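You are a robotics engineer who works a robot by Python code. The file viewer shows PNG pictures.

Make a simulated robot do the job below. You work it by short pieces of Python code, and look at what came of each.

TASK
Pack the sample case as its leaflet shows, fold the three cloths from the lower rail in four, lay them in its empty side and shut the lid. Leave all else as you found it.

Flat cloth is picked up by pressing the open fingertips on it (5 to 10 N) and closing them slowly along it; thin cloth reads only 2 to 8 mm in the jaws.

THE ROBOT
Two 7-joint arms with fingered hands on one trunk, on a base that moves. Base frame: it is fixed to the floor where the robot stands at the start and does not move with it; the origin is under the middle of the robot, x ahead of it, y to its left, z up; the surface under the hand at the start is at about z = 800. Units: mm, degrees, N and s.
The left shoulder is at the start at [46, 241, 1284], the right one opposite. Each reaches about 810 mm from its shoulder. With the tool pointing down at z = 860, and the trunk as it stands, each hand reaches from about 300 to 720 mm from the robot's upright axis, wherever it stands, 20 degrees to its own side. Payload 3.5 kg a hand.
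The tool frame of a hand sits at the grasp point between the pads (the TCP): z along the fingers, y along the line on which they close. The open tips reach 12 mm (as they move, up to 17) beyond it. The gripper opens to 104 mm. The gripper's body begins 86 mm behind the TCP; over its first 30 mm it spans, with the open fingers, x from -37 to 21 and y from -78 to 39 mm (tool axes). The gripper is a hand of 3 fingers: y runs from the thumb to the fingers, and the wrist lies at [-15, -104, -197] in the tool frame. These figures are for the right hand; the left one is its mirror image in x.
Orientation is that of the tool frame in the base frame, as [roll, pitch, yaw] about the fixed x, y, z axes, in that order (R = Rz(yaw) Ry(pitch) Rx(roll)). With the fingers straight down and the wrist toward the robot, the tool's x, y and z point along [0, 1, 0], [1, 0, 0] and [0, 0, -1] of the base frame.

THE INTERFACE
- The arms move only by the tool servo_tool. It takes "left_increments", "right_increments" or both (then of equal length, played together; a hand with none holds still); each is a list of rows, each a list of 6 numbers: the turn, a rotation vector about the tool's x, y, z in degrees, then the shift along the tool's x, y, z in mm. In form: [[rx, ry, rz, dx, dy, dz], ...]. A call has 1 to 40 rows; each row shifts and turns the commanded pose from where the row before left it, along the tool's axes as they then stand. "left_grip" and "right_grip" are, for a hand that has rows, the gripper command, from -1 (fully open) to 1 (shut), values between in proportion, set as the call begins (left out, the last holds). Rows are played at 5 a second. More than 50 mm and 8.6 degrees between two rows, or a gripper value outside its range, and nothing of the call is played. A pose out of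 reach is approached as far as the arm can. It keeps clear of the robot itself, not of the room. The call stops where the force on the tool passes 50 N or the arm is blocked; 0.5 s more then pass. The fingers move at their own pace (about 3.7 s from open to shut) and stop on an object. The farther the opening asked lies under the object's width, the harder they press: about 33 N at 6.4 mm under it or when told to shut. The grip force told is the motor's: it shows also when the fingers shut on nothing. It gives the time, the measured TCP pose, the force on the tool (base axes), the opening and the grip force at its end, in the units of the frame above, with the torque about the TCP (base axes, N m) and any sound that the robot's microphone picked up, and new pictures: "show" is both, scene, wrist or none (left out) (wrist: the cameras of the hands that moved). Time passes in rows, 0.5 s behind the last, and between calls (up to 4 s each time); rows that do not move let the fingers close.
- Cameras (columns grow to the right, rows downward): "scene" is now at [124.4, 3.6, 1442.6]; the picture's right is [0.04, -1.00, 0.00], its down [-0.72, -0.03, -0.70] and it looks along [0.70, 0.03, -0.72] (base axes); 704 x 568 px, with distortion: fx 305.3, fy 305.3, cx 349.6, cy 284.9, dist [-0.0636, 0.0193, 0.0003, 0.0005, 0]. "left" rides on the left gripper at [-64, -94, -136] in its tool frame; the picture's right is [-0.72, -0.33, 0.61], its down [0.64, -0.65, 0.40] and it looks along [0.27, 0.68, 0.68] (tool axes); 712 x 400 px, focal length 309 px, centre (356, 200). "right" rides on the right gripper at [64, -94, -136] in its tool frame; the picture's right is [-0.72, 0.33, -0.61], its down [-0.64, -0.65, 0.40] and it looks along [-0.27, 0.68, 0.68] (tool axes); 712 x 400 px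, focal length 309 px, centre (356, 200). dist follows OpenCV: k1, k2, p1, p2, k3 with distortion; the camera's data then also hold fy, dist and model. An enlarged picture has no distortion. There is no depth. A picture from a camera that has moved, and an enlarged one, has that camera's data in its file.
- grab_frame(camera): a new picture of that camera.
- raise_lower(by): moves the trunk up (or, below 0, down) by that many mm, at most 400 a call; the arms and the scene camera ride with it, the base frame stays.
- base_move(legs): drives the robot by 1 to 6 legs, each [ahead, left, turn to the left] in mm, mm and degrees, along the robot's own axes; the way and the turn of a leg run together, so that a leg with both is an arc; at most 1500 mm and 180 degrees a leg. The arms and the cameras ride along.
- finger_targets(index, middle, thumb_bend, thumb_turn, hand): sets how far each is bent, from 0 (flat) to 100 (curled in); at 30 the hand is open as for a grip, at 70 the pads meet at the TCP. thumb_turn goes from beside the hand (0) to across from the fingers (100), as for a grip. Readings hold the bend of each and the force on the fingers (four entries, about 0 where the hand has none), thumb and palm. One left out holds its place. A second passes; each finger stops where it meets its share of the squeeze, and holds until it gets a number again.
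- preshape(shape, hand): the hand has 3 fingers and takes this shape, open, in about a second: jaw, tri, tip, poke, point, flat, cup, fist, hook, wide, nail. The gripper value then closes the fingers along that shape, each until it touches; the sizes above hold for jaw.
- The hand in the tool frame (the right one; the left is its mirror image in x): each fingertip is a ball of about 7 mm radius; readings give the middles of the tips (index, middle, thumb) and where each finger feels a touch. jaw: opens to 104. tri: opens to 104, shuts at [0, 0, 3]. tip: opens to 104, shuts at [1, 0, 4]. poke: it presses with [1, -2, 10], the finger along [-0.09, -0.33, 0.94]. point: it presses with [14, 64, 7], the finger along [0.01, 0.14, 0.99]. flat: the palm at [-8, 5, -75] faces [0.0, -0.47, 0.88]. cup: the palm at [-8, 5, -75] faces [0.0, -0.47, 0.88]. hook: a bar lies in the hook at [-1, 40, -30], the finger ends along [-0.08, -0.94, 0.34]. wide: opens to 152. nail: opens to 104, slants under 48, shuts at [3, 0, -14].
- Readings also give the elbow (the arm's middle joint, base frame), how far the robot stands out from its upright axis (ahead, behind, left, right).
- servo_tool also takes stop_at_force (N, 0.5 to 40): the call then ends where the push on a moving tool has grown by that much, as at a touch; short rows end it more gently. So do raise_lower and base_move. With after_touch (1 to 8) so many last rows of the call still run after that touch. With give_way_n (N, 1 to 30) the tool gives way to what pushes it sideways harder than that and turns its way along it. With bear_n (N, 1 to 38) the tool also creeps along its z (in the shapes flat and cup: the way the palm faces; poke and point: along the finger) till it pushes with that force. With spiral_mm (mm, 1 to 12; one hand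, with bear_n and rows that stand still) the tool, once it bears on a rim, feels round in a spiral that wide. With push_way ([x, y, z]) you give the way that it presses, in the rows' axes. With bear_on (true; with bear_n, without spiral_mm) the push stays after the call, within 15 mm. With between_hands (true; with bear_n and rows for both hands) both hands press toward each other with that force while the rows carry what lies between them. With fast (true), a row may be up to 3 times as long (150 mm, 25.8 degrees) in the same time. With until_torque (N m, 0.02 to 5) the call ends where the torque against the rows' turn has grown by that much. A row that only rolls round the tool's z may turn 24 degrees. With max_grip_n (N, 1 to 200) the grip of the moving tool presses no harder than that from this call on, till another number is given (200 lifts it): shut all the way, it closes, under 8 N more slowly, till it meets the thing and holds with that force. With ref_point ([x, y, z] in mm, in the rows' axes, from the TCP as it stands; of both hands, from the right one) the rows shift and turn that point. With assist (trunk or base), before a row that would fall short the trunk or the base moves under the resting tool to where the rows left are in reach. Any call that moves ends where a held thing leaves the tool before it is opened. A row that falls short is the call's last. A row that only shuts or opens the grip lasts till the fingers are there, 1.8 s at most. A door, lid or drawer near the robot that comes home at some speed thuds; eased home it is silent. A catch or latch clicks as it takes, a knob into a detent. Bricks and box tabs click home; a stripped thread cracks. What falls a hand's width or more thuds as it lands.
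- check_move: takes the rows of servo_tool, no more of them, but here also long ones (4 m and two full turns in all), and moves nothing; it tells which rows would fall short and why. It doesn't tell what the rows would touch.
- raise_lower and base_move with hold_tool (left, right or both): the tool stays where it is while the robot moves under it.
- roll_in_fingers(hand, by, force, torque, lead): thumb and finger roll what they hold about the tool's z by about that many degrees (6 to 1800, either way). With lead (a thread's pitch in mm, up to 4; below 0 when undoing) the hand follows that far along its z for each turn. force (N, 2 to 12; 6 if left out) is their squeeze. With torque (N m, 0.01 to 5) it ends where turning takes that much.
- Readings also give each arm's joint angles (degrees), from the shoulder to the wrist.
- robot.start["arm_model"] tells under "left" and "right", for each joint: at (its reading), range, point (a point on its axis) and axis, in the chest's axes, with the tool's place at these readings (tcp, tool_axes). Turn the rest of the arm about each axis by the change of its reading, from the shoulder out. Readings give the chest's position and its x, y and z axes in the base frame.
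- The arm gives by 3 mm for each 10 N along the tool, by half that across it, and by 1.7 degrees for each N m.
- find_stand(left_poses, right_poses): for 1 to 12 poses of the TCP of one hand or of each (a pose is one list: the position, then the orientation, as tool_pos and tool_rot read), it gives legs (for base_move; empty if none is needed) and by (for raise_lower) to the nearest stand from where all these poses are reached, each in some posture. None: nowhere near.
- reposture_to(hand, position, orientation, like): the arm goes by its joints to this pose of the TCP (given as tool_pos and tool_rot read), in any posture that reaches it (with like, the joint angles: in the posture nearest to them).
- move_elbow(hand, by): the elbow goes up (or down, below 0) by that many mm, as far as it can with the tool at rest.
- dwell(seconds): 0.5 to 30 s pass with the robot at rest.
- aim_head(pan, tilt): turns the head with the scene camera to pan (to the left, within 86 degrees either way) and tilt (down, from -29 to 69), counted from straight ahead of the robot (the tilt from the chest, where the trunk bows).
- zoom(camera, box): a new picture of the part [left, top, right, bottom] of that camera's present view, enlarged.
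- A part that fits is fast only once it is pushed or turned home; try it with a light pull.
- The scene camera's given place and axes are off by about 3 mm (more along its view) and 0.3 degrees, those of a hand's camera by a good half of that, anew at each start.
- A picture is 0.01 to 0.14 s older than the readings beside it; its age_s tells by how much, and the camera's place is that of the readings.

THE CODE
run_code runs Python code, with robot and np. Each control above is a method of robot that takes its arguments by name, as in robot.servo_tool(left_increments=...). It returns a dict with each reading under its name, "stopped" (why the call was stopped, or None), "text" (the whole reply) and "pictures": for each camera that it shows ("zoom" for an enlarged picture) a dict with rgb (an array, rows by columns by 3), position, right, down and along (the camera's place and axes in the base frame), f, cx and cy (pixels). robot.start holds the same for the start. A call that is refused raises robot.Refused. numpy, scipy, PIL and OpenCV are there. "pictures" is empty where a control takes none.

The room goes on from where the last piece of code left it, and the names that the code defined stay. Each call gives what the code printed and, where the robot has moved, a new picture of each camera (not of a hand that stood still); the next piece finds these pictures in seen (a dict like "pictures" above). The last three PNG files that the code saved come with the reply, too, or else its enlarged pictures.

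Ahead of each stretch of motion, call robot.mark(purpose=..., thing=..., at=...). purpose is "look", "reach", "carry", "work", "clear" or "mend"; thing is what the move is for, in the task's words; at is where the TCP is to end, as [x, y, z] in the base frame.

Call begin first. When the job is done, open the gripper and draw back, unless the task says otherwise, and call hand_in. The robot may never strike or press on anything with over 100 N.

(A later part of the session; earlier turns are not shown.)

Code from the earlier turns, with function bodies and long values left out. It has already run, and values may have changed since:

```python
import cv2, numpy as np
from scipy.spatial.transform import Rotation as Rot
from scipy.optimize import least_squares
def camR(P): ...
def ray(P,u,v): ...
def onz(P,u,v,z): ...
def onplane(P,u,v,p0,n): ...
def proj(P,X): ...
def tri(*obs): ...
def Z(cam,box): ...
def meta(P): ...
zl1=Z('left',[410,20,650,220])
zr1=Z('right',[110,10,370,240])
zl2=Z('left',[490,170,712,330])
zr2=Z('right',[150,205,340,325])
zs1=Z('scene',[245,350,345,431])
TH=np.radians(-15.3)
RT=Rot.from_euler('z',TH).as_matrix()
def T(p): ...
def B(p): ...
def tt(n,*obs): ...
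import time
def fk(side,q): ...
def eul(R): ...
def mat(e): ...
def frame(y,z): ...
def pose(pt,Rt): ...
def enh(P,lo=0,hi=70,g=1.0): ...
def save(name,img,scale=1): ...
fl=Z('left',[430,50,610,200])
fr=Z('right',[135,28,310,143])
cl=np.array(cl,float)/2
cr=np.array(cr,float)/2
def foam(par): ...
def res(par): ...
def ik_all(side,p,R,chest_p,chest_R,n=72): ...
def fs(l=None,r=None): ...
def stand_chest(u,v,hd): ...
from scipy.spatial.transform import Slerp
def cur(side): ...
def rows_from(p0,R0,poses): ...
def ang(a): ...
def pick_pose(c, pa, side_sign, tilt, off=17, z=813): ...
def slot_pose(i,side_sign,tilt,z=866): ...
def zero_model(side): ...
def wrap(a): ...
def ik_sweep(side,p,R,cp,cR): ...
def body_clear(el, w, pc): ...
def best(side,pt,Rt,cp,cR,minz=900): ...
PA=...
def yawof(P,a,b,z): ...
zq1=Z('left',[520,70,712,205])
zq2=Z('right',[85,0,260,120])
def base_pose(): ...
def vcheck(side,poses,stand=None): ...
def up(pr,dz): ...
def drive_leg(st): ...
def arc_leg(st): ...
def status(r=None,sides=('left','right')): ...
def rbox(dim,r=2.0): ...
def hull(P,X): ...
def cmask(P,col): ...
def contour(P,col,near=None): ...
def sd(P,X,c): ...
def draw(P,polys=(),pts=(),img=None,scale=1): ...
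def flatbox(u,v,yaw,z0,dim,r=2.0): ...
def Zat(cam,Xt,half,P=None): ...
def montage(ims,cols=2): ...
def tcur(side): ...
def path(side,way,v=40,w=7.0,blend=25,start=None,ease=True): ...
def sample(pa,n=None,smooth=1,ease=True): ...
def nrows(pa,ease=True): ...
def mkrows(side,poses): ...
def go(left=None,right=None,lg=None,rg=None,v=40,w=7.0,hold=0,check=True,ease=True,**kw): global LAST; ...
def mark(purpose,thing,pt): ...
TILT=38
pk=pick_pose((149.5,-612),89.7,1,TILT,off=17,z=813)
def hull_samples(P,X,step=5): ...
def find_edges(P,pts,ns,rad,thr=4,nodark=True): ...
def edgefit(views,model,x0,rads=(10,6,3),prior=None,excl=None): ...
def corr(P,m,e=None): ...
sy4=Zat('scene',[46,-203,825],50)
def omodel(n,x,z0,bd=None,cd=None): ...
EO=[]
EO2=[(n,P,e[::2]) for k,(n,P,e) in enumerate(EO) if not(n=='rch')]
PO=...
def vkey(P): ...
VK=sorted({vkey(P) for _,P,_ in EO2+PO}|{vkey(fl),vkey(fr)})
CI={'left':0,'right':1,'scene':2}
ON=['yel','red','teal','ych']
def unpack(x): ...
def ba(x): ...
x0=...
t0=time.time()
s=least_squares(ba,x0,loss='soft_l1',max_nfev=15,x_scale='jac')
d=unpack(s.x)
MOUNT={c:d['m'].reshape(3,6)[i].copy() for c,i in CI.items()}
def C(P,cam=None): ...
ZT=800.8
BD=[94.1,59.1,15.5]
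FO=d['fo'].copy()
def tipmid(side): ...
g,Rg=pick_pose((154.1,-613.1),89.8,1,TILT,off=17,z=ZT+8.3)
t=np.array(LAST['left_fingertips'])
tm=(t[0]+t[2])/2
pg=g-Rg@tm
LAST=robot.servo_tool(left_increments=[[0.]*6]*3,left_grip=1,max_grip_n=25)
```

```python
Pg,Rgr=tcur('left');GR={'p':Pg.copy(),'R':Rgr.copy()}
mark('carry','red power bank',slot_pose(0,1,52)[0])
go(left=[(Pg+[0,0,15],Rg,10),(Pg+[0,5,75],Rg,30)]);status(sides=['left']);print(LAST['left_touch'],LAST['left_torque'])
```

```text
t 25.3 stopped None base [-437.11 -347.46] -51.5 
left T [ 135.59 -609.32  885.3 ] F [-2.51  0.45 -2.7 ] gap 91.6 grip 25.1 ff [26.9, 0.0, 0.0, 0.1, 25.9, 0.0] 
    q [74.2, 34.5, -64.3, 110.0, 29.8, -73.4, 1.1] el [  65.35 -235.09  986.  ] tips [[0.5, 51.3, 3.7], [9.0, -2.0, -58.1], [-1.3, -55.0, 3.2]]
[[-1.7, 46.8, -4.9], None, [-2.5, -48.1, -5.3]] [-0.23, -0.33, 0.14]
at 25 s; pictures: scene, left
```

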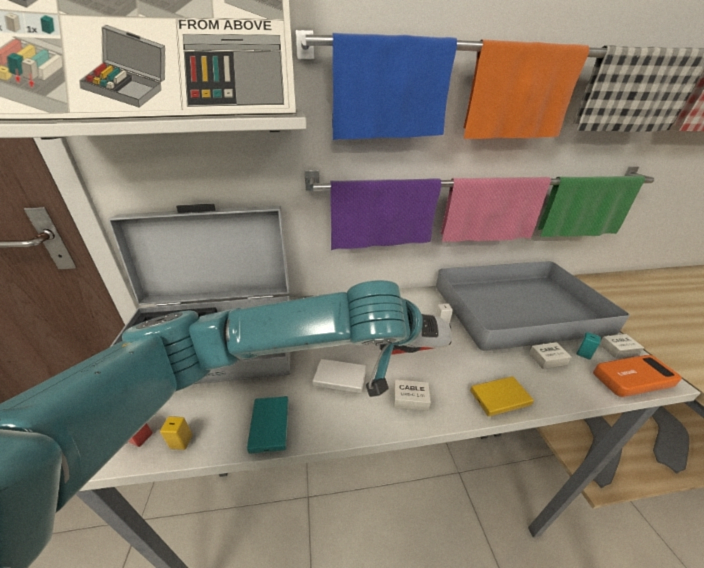

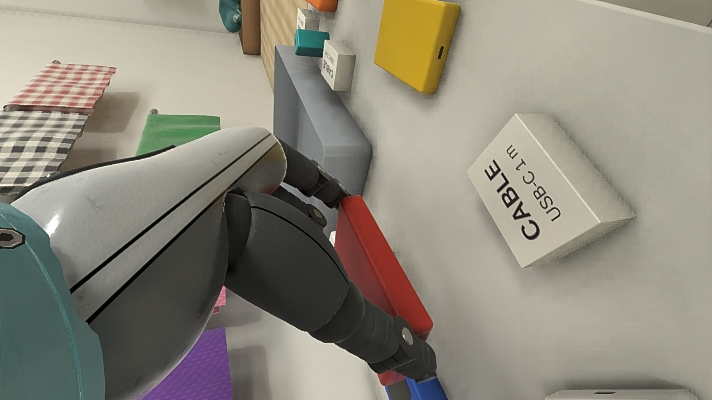

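```python
S5=C(seen['scene'],'scene');L5=C(seen['left'],'left')
cs=Zat('scene',[330,-200,920],230)
h1=Z('left',[300,180,480,400]);h1['cam']='left'
BOXL=rbox(BD,2.0)
def inhand_model(side,y,p=None,R=None):
    # y: centre (3) and rotvec deg (3) relative to nominal in-hand pose IH
    if p is None: p,R=tcur(side)
    Rb=Rot.from_rotvec(np.radians(y[3:6])).as_matrix()@IH[1];c=IH[0]+y[:3]
    return B((BOXL@Rb.T+c)@R.T+p)
Rb=Rot.from_euler('z',89.8,degrees=True).as_matrix()
IH=(GR['R'].T@(np.array([154.1,-613.1,ZT+7.75])-GR['p']),GR['R'].T@Rb);print(IH[0]);IH[0][1]=-1.0
h1c=C(h1)
save('a.png',draw(h1c,[hull(h1c,inhand_model('left',np.zeros(6)))[0]],scale=2));save('b.png',cs['rgb'],2)
```

```text
[12.92 -1.08 12.4 ]
at 25 s; pictures: a.png, b.png
```

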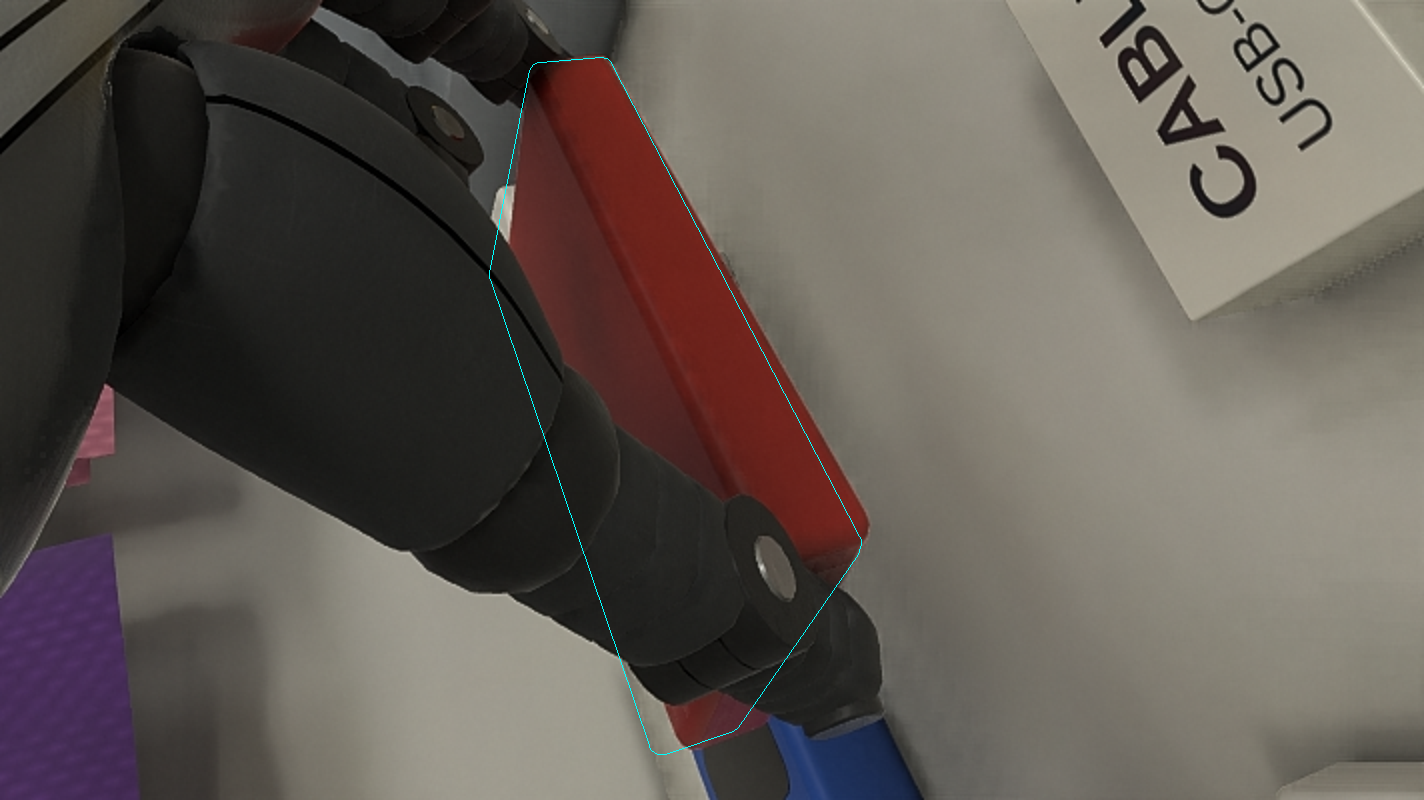

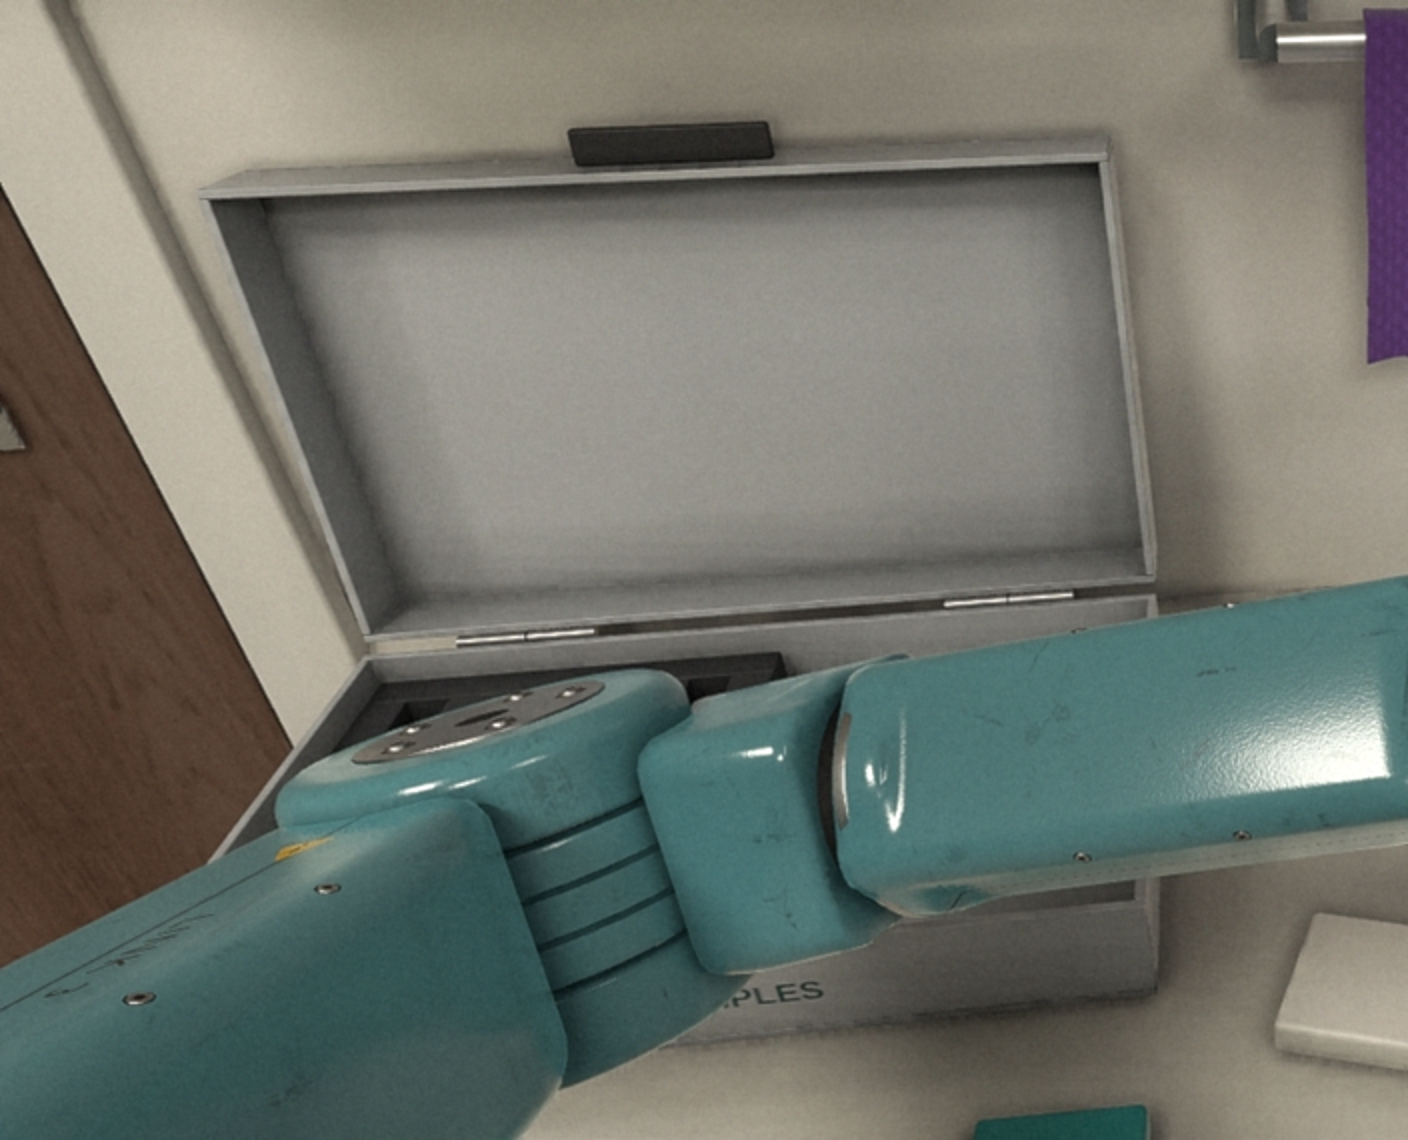

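```python
csc=C(cs);zr1c=C(zr1);zl1c=C(zl1,'left');zl2c=C(zl2);zr2c=C(zr2);zs1c=C(zs1)
tt('case FL top',(zl2c,98,73),(zl1c,231,359),(zr1c,172,42))
tt('case BR top',(zr1c,545,277),(csc,579,297.5))
tt('case BL top',(zr1c,356,30),(csc,183,328),(zl1c,148,181))
tt('case FR top',(zr2c,482,48),(zs1c,198,14),(zr1c,429,364))
tt('case FR bot',(zr2c,441,84),(zs1c,215,103),(csc,579,496))
tt('lid R rim top',(zr1c,692,163),(csc,554,77))
tt('lid R rim bot',(zr1c,552,272),(csc,577.5,290))
tt('lid L rim bot',(zl1c,153,176),(csc,182,319))
for z in (845,850): print(T(onz(csc,579,297.5,z)),T(onz(zr1c,545,277,z)),T(onz(zr2c,482,48,z)))
for p in [(554,77),(100,95),(577.5,290),(182,319),(553,68),(123,85)]: print(T(onplane(csc,*p,B([0,-15 if p[0]<300 else -380,0]),RT[:,1])))
```

```text
case FL top [168.32 -17.16 850.93] [1.2, 0.6, 1.0]
case BR top [ 379.73 -374.62  844.54] [2.7, 2.7]
case BL top [386.86  -9.85 843.02] [4.5, 1.0, 5.2]
case FR top [ 164.57 -373.71  854.24] [0.7, 0.8, 0.8]
case FR bot [ 173.88 -375.18  792.76] [0.4, 0.7, 0.9]
lid R rim top [ 426.58 -374.28 1052.39] [1.2, 1.2]
lid R rim bot [ 398.88 -373.6   841.49] [1.4, 1.4]
lid L rim bot [379.15 -18.27 857.9 ] [0.6, 0.6]
[ 381.14 -376.97  845.  ] [ 377.38 -372.25  845.  ] [ 171.72 -373.64  845.  ]
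[ 373.73 -377.62  850.  ] [ 371.56 -372.37  850.  ] [ 168.31 -373.74  850.  ]
[ 368.79 -380.   1072.18]
[ 409.53  -15.   1060.23]
[ 340.46 -380.    880.92]
[383.46 -15.   854.36]
[ 369.78 -380.   1079.35]
[ 443.24  -15.   1057.05]
at 25 s; pictures: none, as the robot has not moved
```

```python
def pivot_model(side,y,p=None,R=None,piv=np.array([-2,0,-5.])):
    if p is None: p,R=tcur(side)
    Rr=Rot.from_rotvec(np.radians(y[3:6])).as_matrix();Rb=Rr@IH[1];c=piv+Rr@(IH[0]-piv)+y[:3]
    return B((BOXL@Rb.T+c)@R.T+p),c,Rb
def fit_inhand(side,views,y0=None,rads=(14,7,4,2.5),sig=(1.5,1.5,1.5,1.5,10,1.5),excl=None):
    y,E,m=edgefit(views,lambda y:pivot_model(side,y)[0],np.zeros(6) if y0 is None else y0,rads=rads,prior=lambda y:y/np.array(sig)*1.0,excl=excl)
    return y,E,m
def dark_excl(P,thr=60):
    a=P['rgb'].astype(float);m=((a.max(2)-a.min(2))<14)&(a.max(2)<thr);m=cv2.dilate(cv2.morphologyEx(m.astype(np.uint8),cv2.MORPH_OPEN,np.ones((3,3),np.uint8)),np.ones((7,7),np.uint8))>0
    return lambda e: m[e[:,1].round().astype(int),e[:,0].round().astype(int)] if len(e) else np.zeros(0,bool)
for a0 in (-6,6):
    y,E,m=fit_inhand('left',[h1c],np.array([0,0,0,0,a0,0.]),excl=[dark_excl(h1c,75)]);print(y,m,len(E[0]))
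    if a0==-6 or m<mb: yb,Eb,mb=y,E,m
save('a.png',draw(h1c,[hull(h1c,pivot_model('left',yb)[0])[0]],Eb,scale=2))
```

```text
[-0.74  0.74  0.09  0.9  -3.27 -1.93] 0.08067042114265632 63
[-0.98  0.76 -0.09  0.38  3.45 -1.68] 0.08824832506067537 66
at 25 s; pictures: a.png
```

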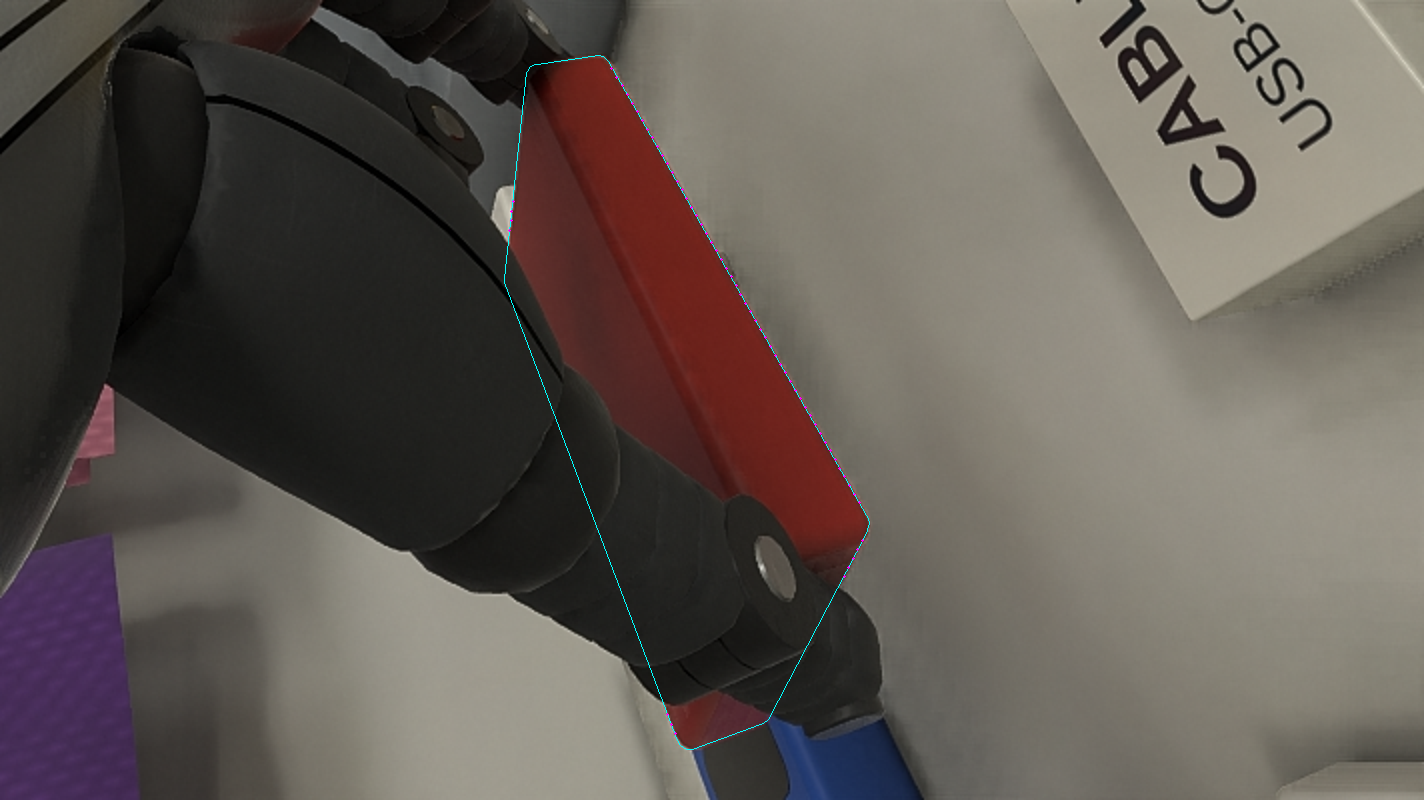

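```python
def slotc(i):
    X=foam(FO)[i].mean(0);return T(X)
def slotR(): return Rot.from_euler('z',FO[3]-np.degrees(TH),degrees=True).as_matrix()
def tool_for_slot(i,c,Rb,zbot,s=1):
    Rw=slotR()@np.c_[[-1,0,0],[0,0,s],[0,s,0]].astype(float)
    Rt=Rw@Rb.T;pc=slotc(i);pc[2]=zbot+BD[1]/2
    return pc-Rt@c,Rt
_,c,Rb=pivot_model('left',yb);ph,Rh=tool_for_slot(0,c,Rb,846);print(ph,eul(Rh))
p1,R1_=tcur('left');Rm=Slerp([0,1],Rot.from_matrix([R1_,Rh]))([0.5,0.95]).as_matrix()
mark('carry','red power bank',ph)
go(left=[([200,-330,960],Rm[0]),([275,-70,945],Rm[1]),(ph+[-3,0,25],Rh,25),(ph,Rh,12)]);status(sides=['left']);print(LAST['left_touch'])
```

```text
[308.18 -44.21 892.7 ] [176.83  48.47  87.  ]
t 29.9 stopped None base [-437.11 -347.46] -51.5 
left T [309.07 -44.01 890.9 ] F [ 0.51 -1.1  -2.7 ] gap 92.7 grip 25.1 ff [26.5, 0.0, 0.0, 0.0, 25.0, 0.0] 
    q [120.2, 101.2, -123.0, 55.8, 158.6, -51.2, -24.4] el [ -59.94   44.77 1076.  ] tips [[-0.2, 50.7, 3.9], [9.0, -2.0, -58.1], [0.8, -55.0, 2.8]]
[[-0.6, 45.8, -5.6], None, [-0.8, -48.2, -4.6]]
at 30 s; pictures: scene, left
```

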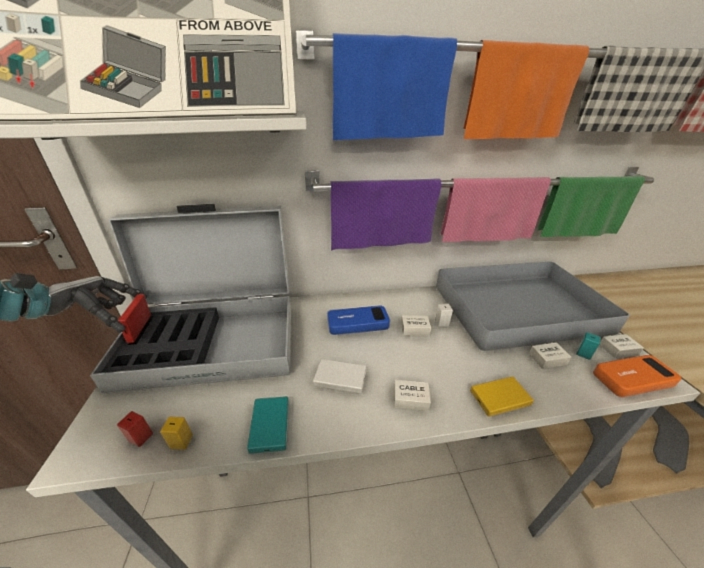

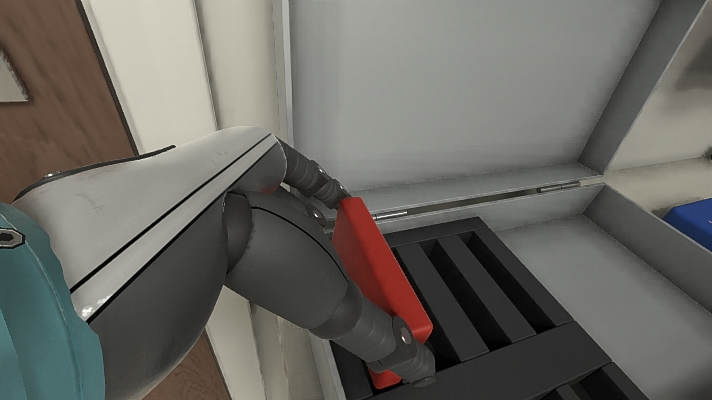

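```python
S6=C(seen['scene'],'scene')
a1=Z('left',[300,190,673,400]);a1=C(a1,'left');a2=C(Zat('scene',[270,-100,860],85))
def fpolys(P,par,idx=range(8)): return [proj(P,foam(par)[i]) for i in idx]
def gam(P,g=0.55,hi=200): return enh(P,0,hi,g)
save('a.png',draw(a1,fpolys(a1,FO)+[hull(a1,pivot_model('left',yb)[0])[0]],img=gam(a1),scale=2))
save('b.png',draw(a2,fpolys(a2,FO)+[hull(a2,pivot_model('left',yb)[0])[0]],img=gam(a2),scale=2))
```

```text
at 30 s; pictures: a.png, b.png
```

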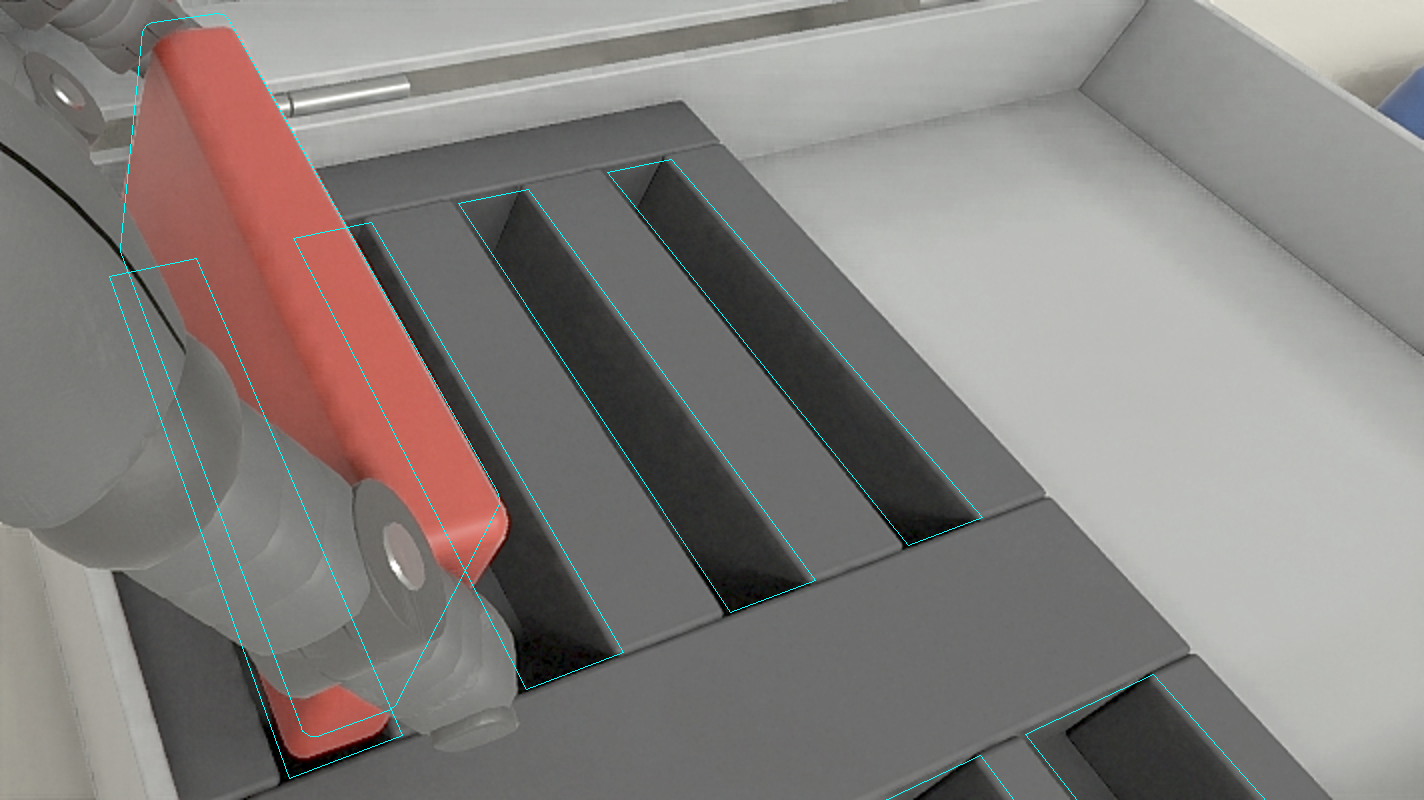

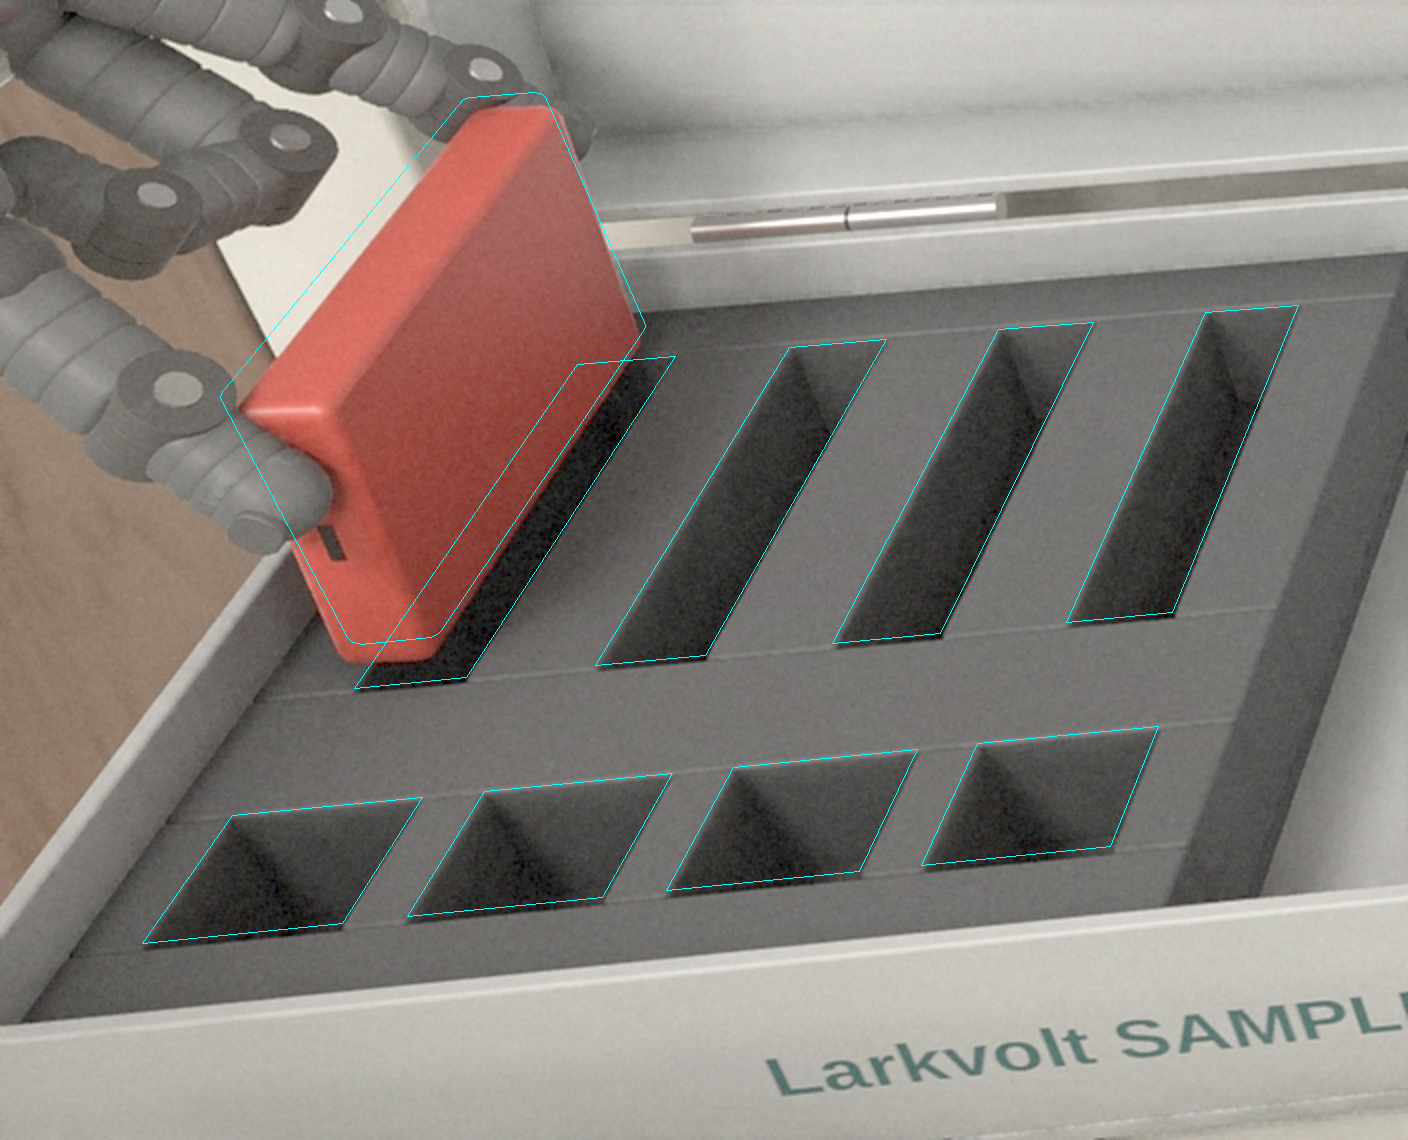

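```python
def gview(P): Q=dict(P);Q.pop('_bl',None);Q['rgb']=gam(P);return Q
def foam_edges(P,par,rad,idx,occl=()):
    G=gview(P);out=[];a=P['rgb'].astype(float);bad=(a.max(2)>95)|((a.max(2)-a.min(2))>22);bad=cv2.dilate(bad.astype(np.uint8),np.ones((9,9),np.uint8))
    for q in occl: cv2.fillConvexPoly(bad,np.round(q).astype(np.int32),1)
    H,W=bad.shape
    for i in idx:
        q=proj(P,foam(par)[i])
        for k in range(4):
            a_,b_=q[k],q[(k+1)%4];L=np.linalg.norm(b_-a_);ts=np.linspace(0.15,0.85,int(np.clip(L/6,4,10)));pts=a_+ts[:,None]*(b_-a_)
            ok=[0<=p[0]<W-1 and 0<=p[1]<H-1 and not bad[int(p[1]),int(p[0])] for p in pts];pts=pts[ok]
            n=np.array([b_[1]-a_[1],a_[0]-b_[0]])/L
            e,_=find_edges(G,pts,np.tile(n,(len(pts),1)),rad,thr=4)
            if len(e): out.append((i,k,e))
    return out
def foam_res(P,par,FE):
    X=foam(par);r=[]
    for i,k,e in FE:
        q=proj(P,X[i]);a_,b_=q[k],q[(k+1)%4];n=np.array([b_[1]-a_[1],a_[0]-b_[0]]);r.append((e-a_)@n/np.linalg.norm(n))
    return np.concatenate(r) if r else np.zeros(0)
FO2=FO.copy();e2=np.zeros(6)
for rad in (5,3):
    FE1=foam_edges(a1,FO2,rad,[2,3,6,7]);FE2=foam_edges(corr(a2,e2),FO2,rad,range(1,8))
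    s=least_squares(lambda x:np.r_[foam_res(a1,x[:10],FE1),foam_res(corr(a2,x[10:]),x[:10],FE2),x[10:]/[1,1,1,.1,.1,.1]*0.4,(x[:3]-FO[:3])/2*0.4],np.r_[FO2,e2],loss='cauchy',f_scale=0.6)
    FO2=s.x[:10];e2=s.x[10:];print(FO2,e2,np.median(np.abs(s.fun)),T(FO2[:3]))
a2c=corr(a2,e2)
y,E,m=fit_inhand('left',[a1,a2c],yb,rads=(12,6,3,2.5),sig=(5,5,5,5,20,5),excl=[dark_excl(a1,85),dark_excl(a2c,85)]);print(y,m,[len(e) for e in E])
def report(side,y,i,par):
    X,c,Rb=pivot_model(side,y);p,R=tcur(side);Rw=R@Rb;pc=p+R@c;sc=T(foam(par)[i].mean(0))
    low=pc-Rw[:,1]*BD[1]/2
    print('bottom centre - slot',low-sc,'rot err',Rot.from_matrix(Rw@(slotR()@np.c_[[-1,0,0],[0,0,1],[0,1,0]]).T).as_rotvec(degrees=True))
report('left',y,0,FO2)
save('a.png',montage([draw(a1,fpolys(a1,FO2)+[hull(a1,pivot_model('left',y)[0])[0]],[E[0]],img=gam(a1),scale=2),draw(a2c,fpolys(a2c,FO2)+[hull(a2c,pivot_model('left',y)[0])[0]],[E[1]],img=gam(a2),scale=2)],1))
```

```text
[855.75 -27.25 835.74 -15.26  41.19  97.63  18.65  94.61  30.49  30.73] [-0.65  0.25 -3.57 -0.15 -0.09  0.09] 0.1104125094738966 [308.67 -45.41 835.74]
[855.83 -27.26 835.65 -15.28  41.2   97.7   18.6   94.67  30.5   30.7 ] [-0.64  0.39 -3.79 -0.15 -0.1   0.09] 0.095740022125261 [308.75 -45.4  835.65]
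[-0.08 -0.64  1.58  0.65  0.41 -1.5 ] 0.04625493014447102 [13, 34]
bottom centre - slot [-1.24  1.66  6.83] rot err [ 3.87 -0.21  0.03]
at 30 s; pictures: none, as the robot has not moved
```

View /workdir/runs/start0/a.png

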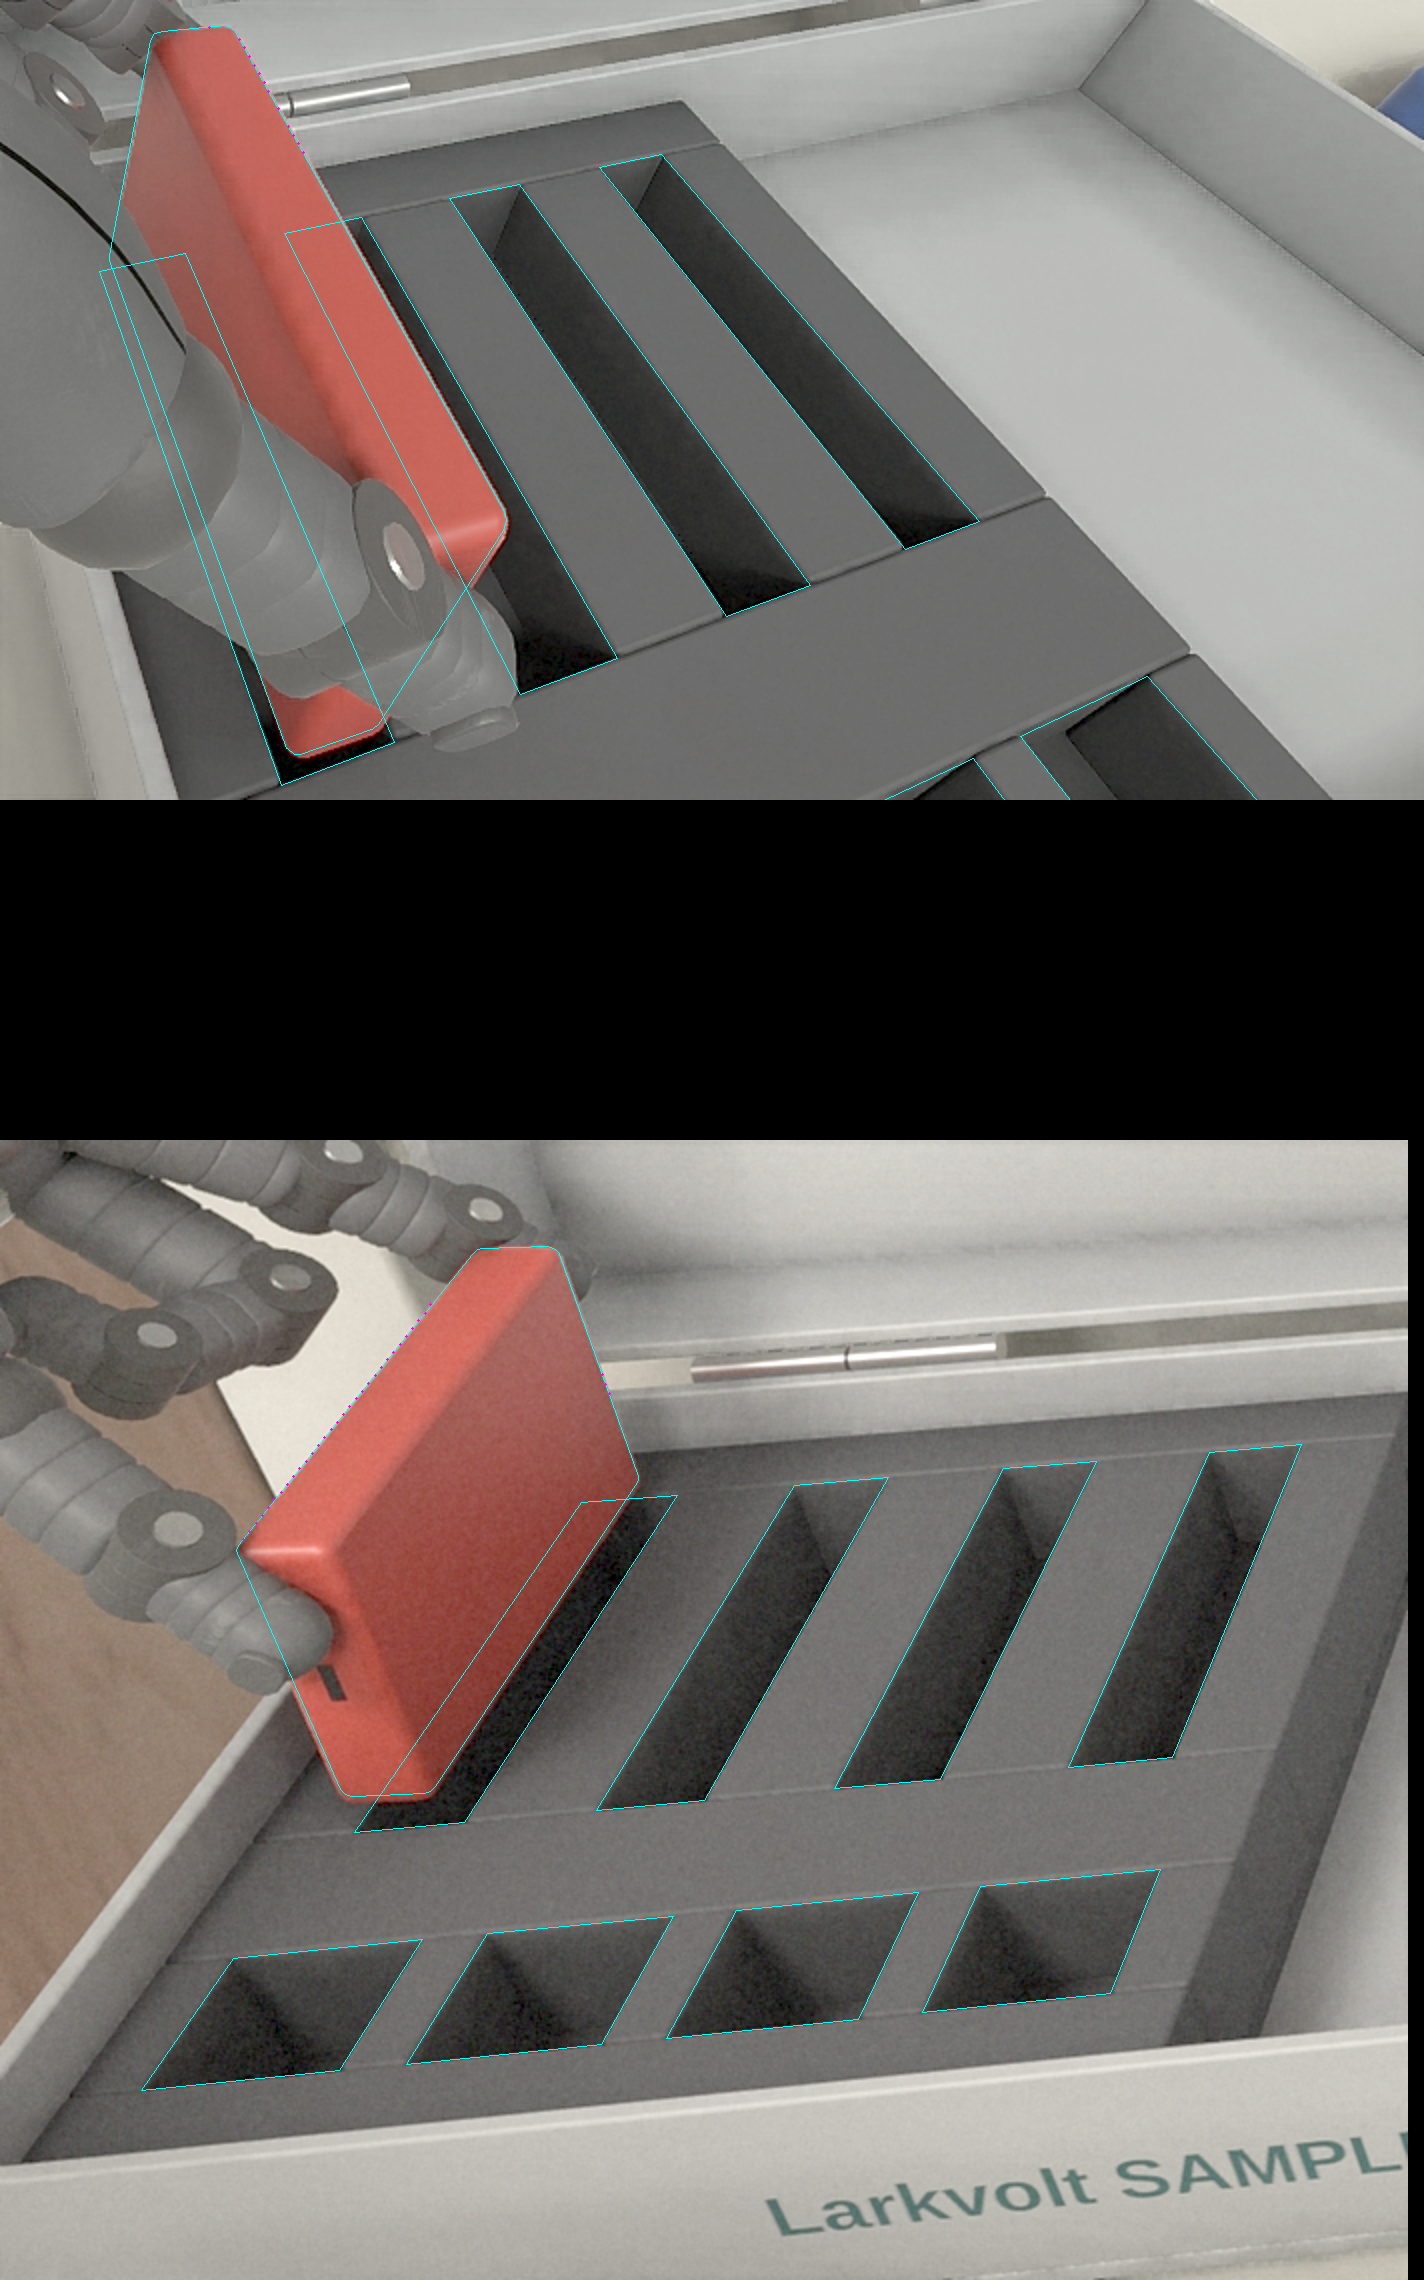

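```python
y,E,m=fit_inhand('left',[a1,a2c],y,rads=(3.5,2.5,2),sig=(5,5,5,5,20,5));print(y,m,[len(e) for e in E])
FO=FO2.copy();report('left',y,0,FO)
MOUNT['scene']=MOUNT['scene']+e2*0.7
_,c,Rb=pivot_model('left',y);pa,Ra=tool_for_slot(0,c,Rb,839);pb,_=tool_for_slot(0,c,Rb,812);print(pa,pb,tcur('left')[0])
go(left=[(pa,Ra,4)],hold=1);status(sides=['left']);report('left',y,0,FO)
```

```text
[-0.25 -1.1   1.65  0.75  0.22 -1.7 ] 0.35868509100932044 [110, 122]
bottom centre - slot [-1.89  1.33  6.9 ] rot err [3.68 0.   0.05]
[310.95 -42.23 887.24] [310.95 -42.23 860.24] [309.07 -44.01 890.9 ]
t 31.0 stopped None base [-437.11 -347.46] -51.5 
left T [311.14 -42.5  887.6 ] F [ 0.07 -1.02 -3.1 ] gap 92.7 grip 24.7 ff [26.5, 0.0, 0.1, 0.0, 25.2, 0.1] 
    q [131.9, 99.9, -136.3, 50.1, 165.1, -55.0, -27.9] el [ -50.81   37.94 1068.  ] tips [[-0.2, 50.7, 3.9], [9.0, -2.0, -58.1], [0.8, -55.0, 2.8]]
bottom centre - slot [ 0.34 -0.64  3.73] rot err [-0.43 -0.18  0.02]
at 31 s; pictures: scene, left
```

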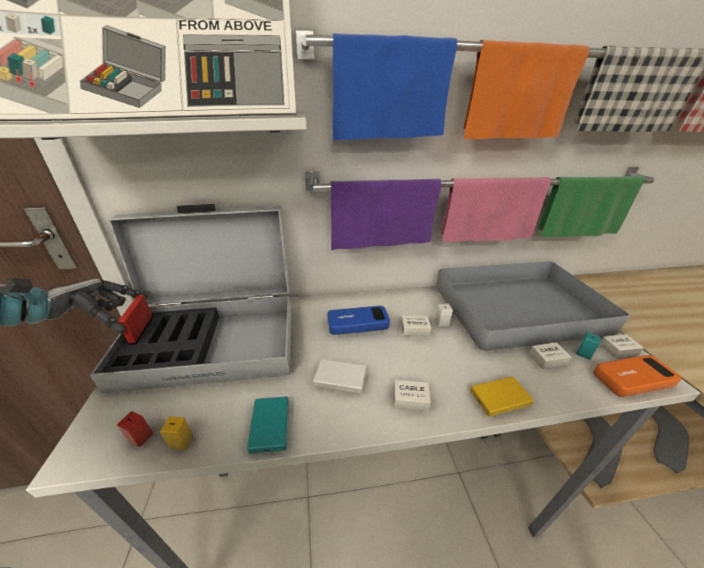

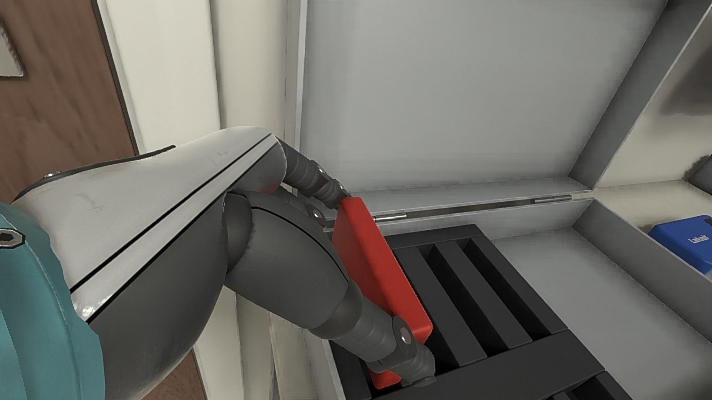

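```python
go(left=[(pb,Ra,4)],stop_at_force=6,ease=False);status(sides=['left']);report('left',y,0,FO);print(LAST['left_touch'])
```

```text
t 33.4 stopped None base [-437.11 -347.46] -51.5 
left T [309.95 -42.31 859.9 ] F [ 0.04 -0.92 -2.5 ] gap 92.7 grip 25.4 ff [26.5, 0.0, 0.1, 0.1, 25.1, 0.0] 
    q [169.1, 110.6, -146.5, 47.5, 132.0, -61.4, -18.7] el [ -55.89   26.18 1008.  ] tips [[-0.2, 50.7, 3.9], [9.0, -2.0, -58.1], [0.8, -55.0, 2.8]]
bottom centre - slot [ -0.89  -0.02 -24.  ] rot err [ 0.07 -0.14 -0.06]
[[-1.2, 44.6, -4.7], None, [-0.5, -49.0, -4.2]]
at 33 s; pictures: scene, left
```

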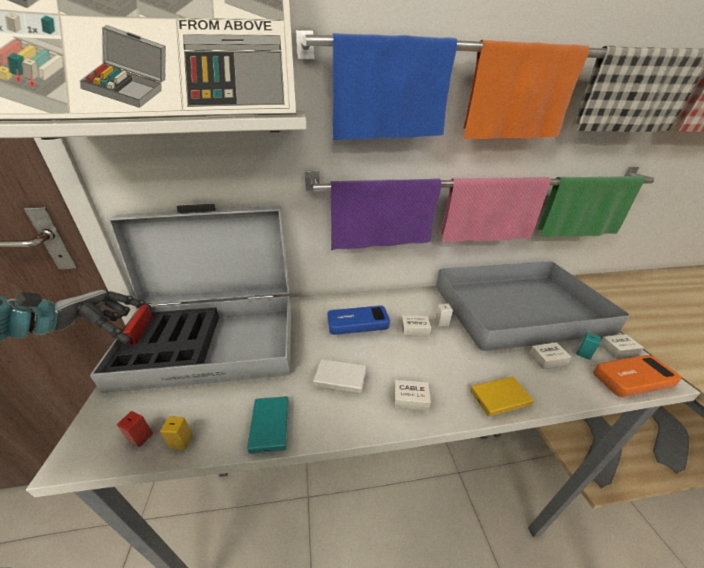

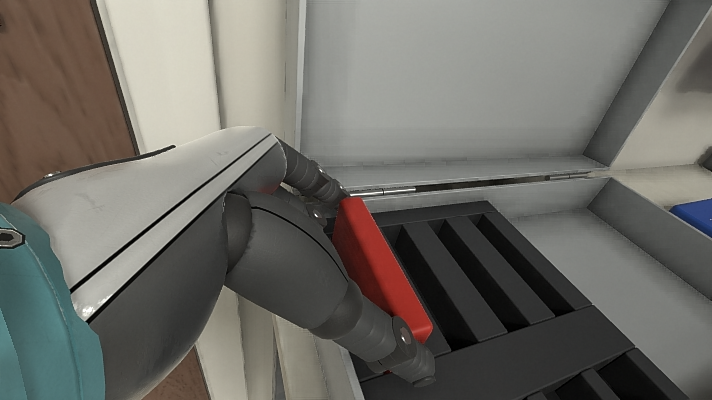

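```python
go(left=[(pb+[0,0,-9],Ra,2.5)],stop_at_force=4,ease=False);status(sides=['left']);report('left',y,0,FO);print(LAST['left_touch'])
```

```text
NOT MOVED: left hand would fall short: row 4 (row 4: joint 1, 3 at its end (1 is at the shoulder); short by 4.0 mm and 0.0 degrees; another posture of the arm reaches the last pose; with assist the robot looks for a place from which the rows are in reach)
left fingertips at the last pose, as now bent (base frame): [[907.0, -41.0, 851.0], [871.0, 25.0, 880.0], [806.0, -11.0, 848.0]]
t 33.4 stopped None base [-437.11 -347.46] -51.5 
left T [309.95 -42.31 859.9 ] F [ 0.04 -0.92 -2.5 ] gap 92.7 grip 25.4 ff [26.5, 0.0, 0.1, 0.1, 25.1, 0.0] 
    q [169.1, 110.6, -146.5, 47.5, 132.0, -61.4, -18.7] el [ -55.89   26.18 1008.  ] tips [[-0.2, 50.7, 3.9], [9.0, -2.0, -58.1], [0.8, -55.0, 2.8]]
bottom centre - slot [ -0.89  -0.02 -24.  ] rot err [ 0.07 -0.14 -0.06]
[[-1.2, 44.6, -4.7], None, [-0.5, -49.0, -4.2]]
at 33 s; pictures: scene
```

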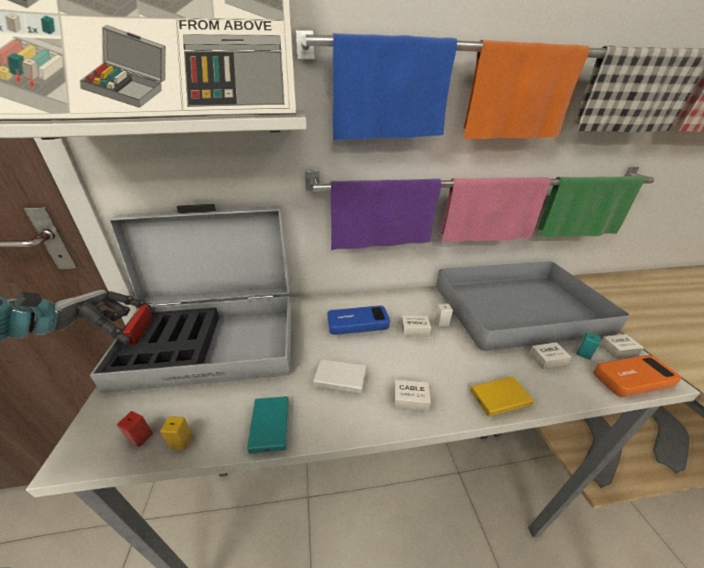

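```python
go(left=[(pb+[0,0,-5],Ra,2.5)],stop_at_force=4,ease=False,check=False);status(sides=['left']);report('left',y,0,FO)
mark('clear','red power bank',pb+[0,30,50])
LAST=robot.servo_tool(left_increments=[[0.]*6]*2,left_grip=-1);status(sides=['left'])
p,R=tcur('left');print(vcheck('left',[(p+[0,25,35],R),(p+[-30,20,80],R),up(PA['yel'],110),up(PA['yel'],0)]))
```

```text
STOP stopped in row 2 (left hand): the force on the tool changed by as much as was asked; the commanded pose now lies on the row's line, as far along as the tool got
t 34.6 stopped stopped in row 2 (left hand): the force on the tool changed by as much as was asked; the commanded pose now lies on the row's line, as far along as the tool got base [-437.11 -347.46] -51.5 
left T [310.33 -42.93 858.9 ] F [ 0.05 -1.33 -1.7 ] gap 92.5 grip 25.0 ff [26.5, 0.0, 0.1, 0.0, 25.1, 0.1] 
    q [169.5, 110.4, -147.2, 47.2, 132.0, -61.4, -18.5] el [ -54.66   25.48 1009.  ] tips [[0.7, 50.3, 4.6], [9.0, -2.0, -58.1], [-0.3, -54.6, 3.0]]
bottom centre - slot [ -0.81  -0.55 -24.99] rot err [ 0.19  0.22 -0.04]
t 36.2 stopped None base [-437.11 -347.46] -51.5 
left T [309.7  -42.17 859.3 ] F [ 0.   -1.14 -1.7 ] gap 97.4 grip 0.2 ff [0.1, 0.0, 0.1, 0.1, 0.0, 0.0] 
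    q [169.1, 110.4, -146.7, 47.3, 132.0, -61.5, -18.4] el [ -54.66   25.48 1009.  ] tips [[-1.3, 58.1, 3.5], [9.0, -2.9, -50.6], [0.1, -58.9, 1.7]]
every row is in reach
at 36 s; pictures: scene, left
```

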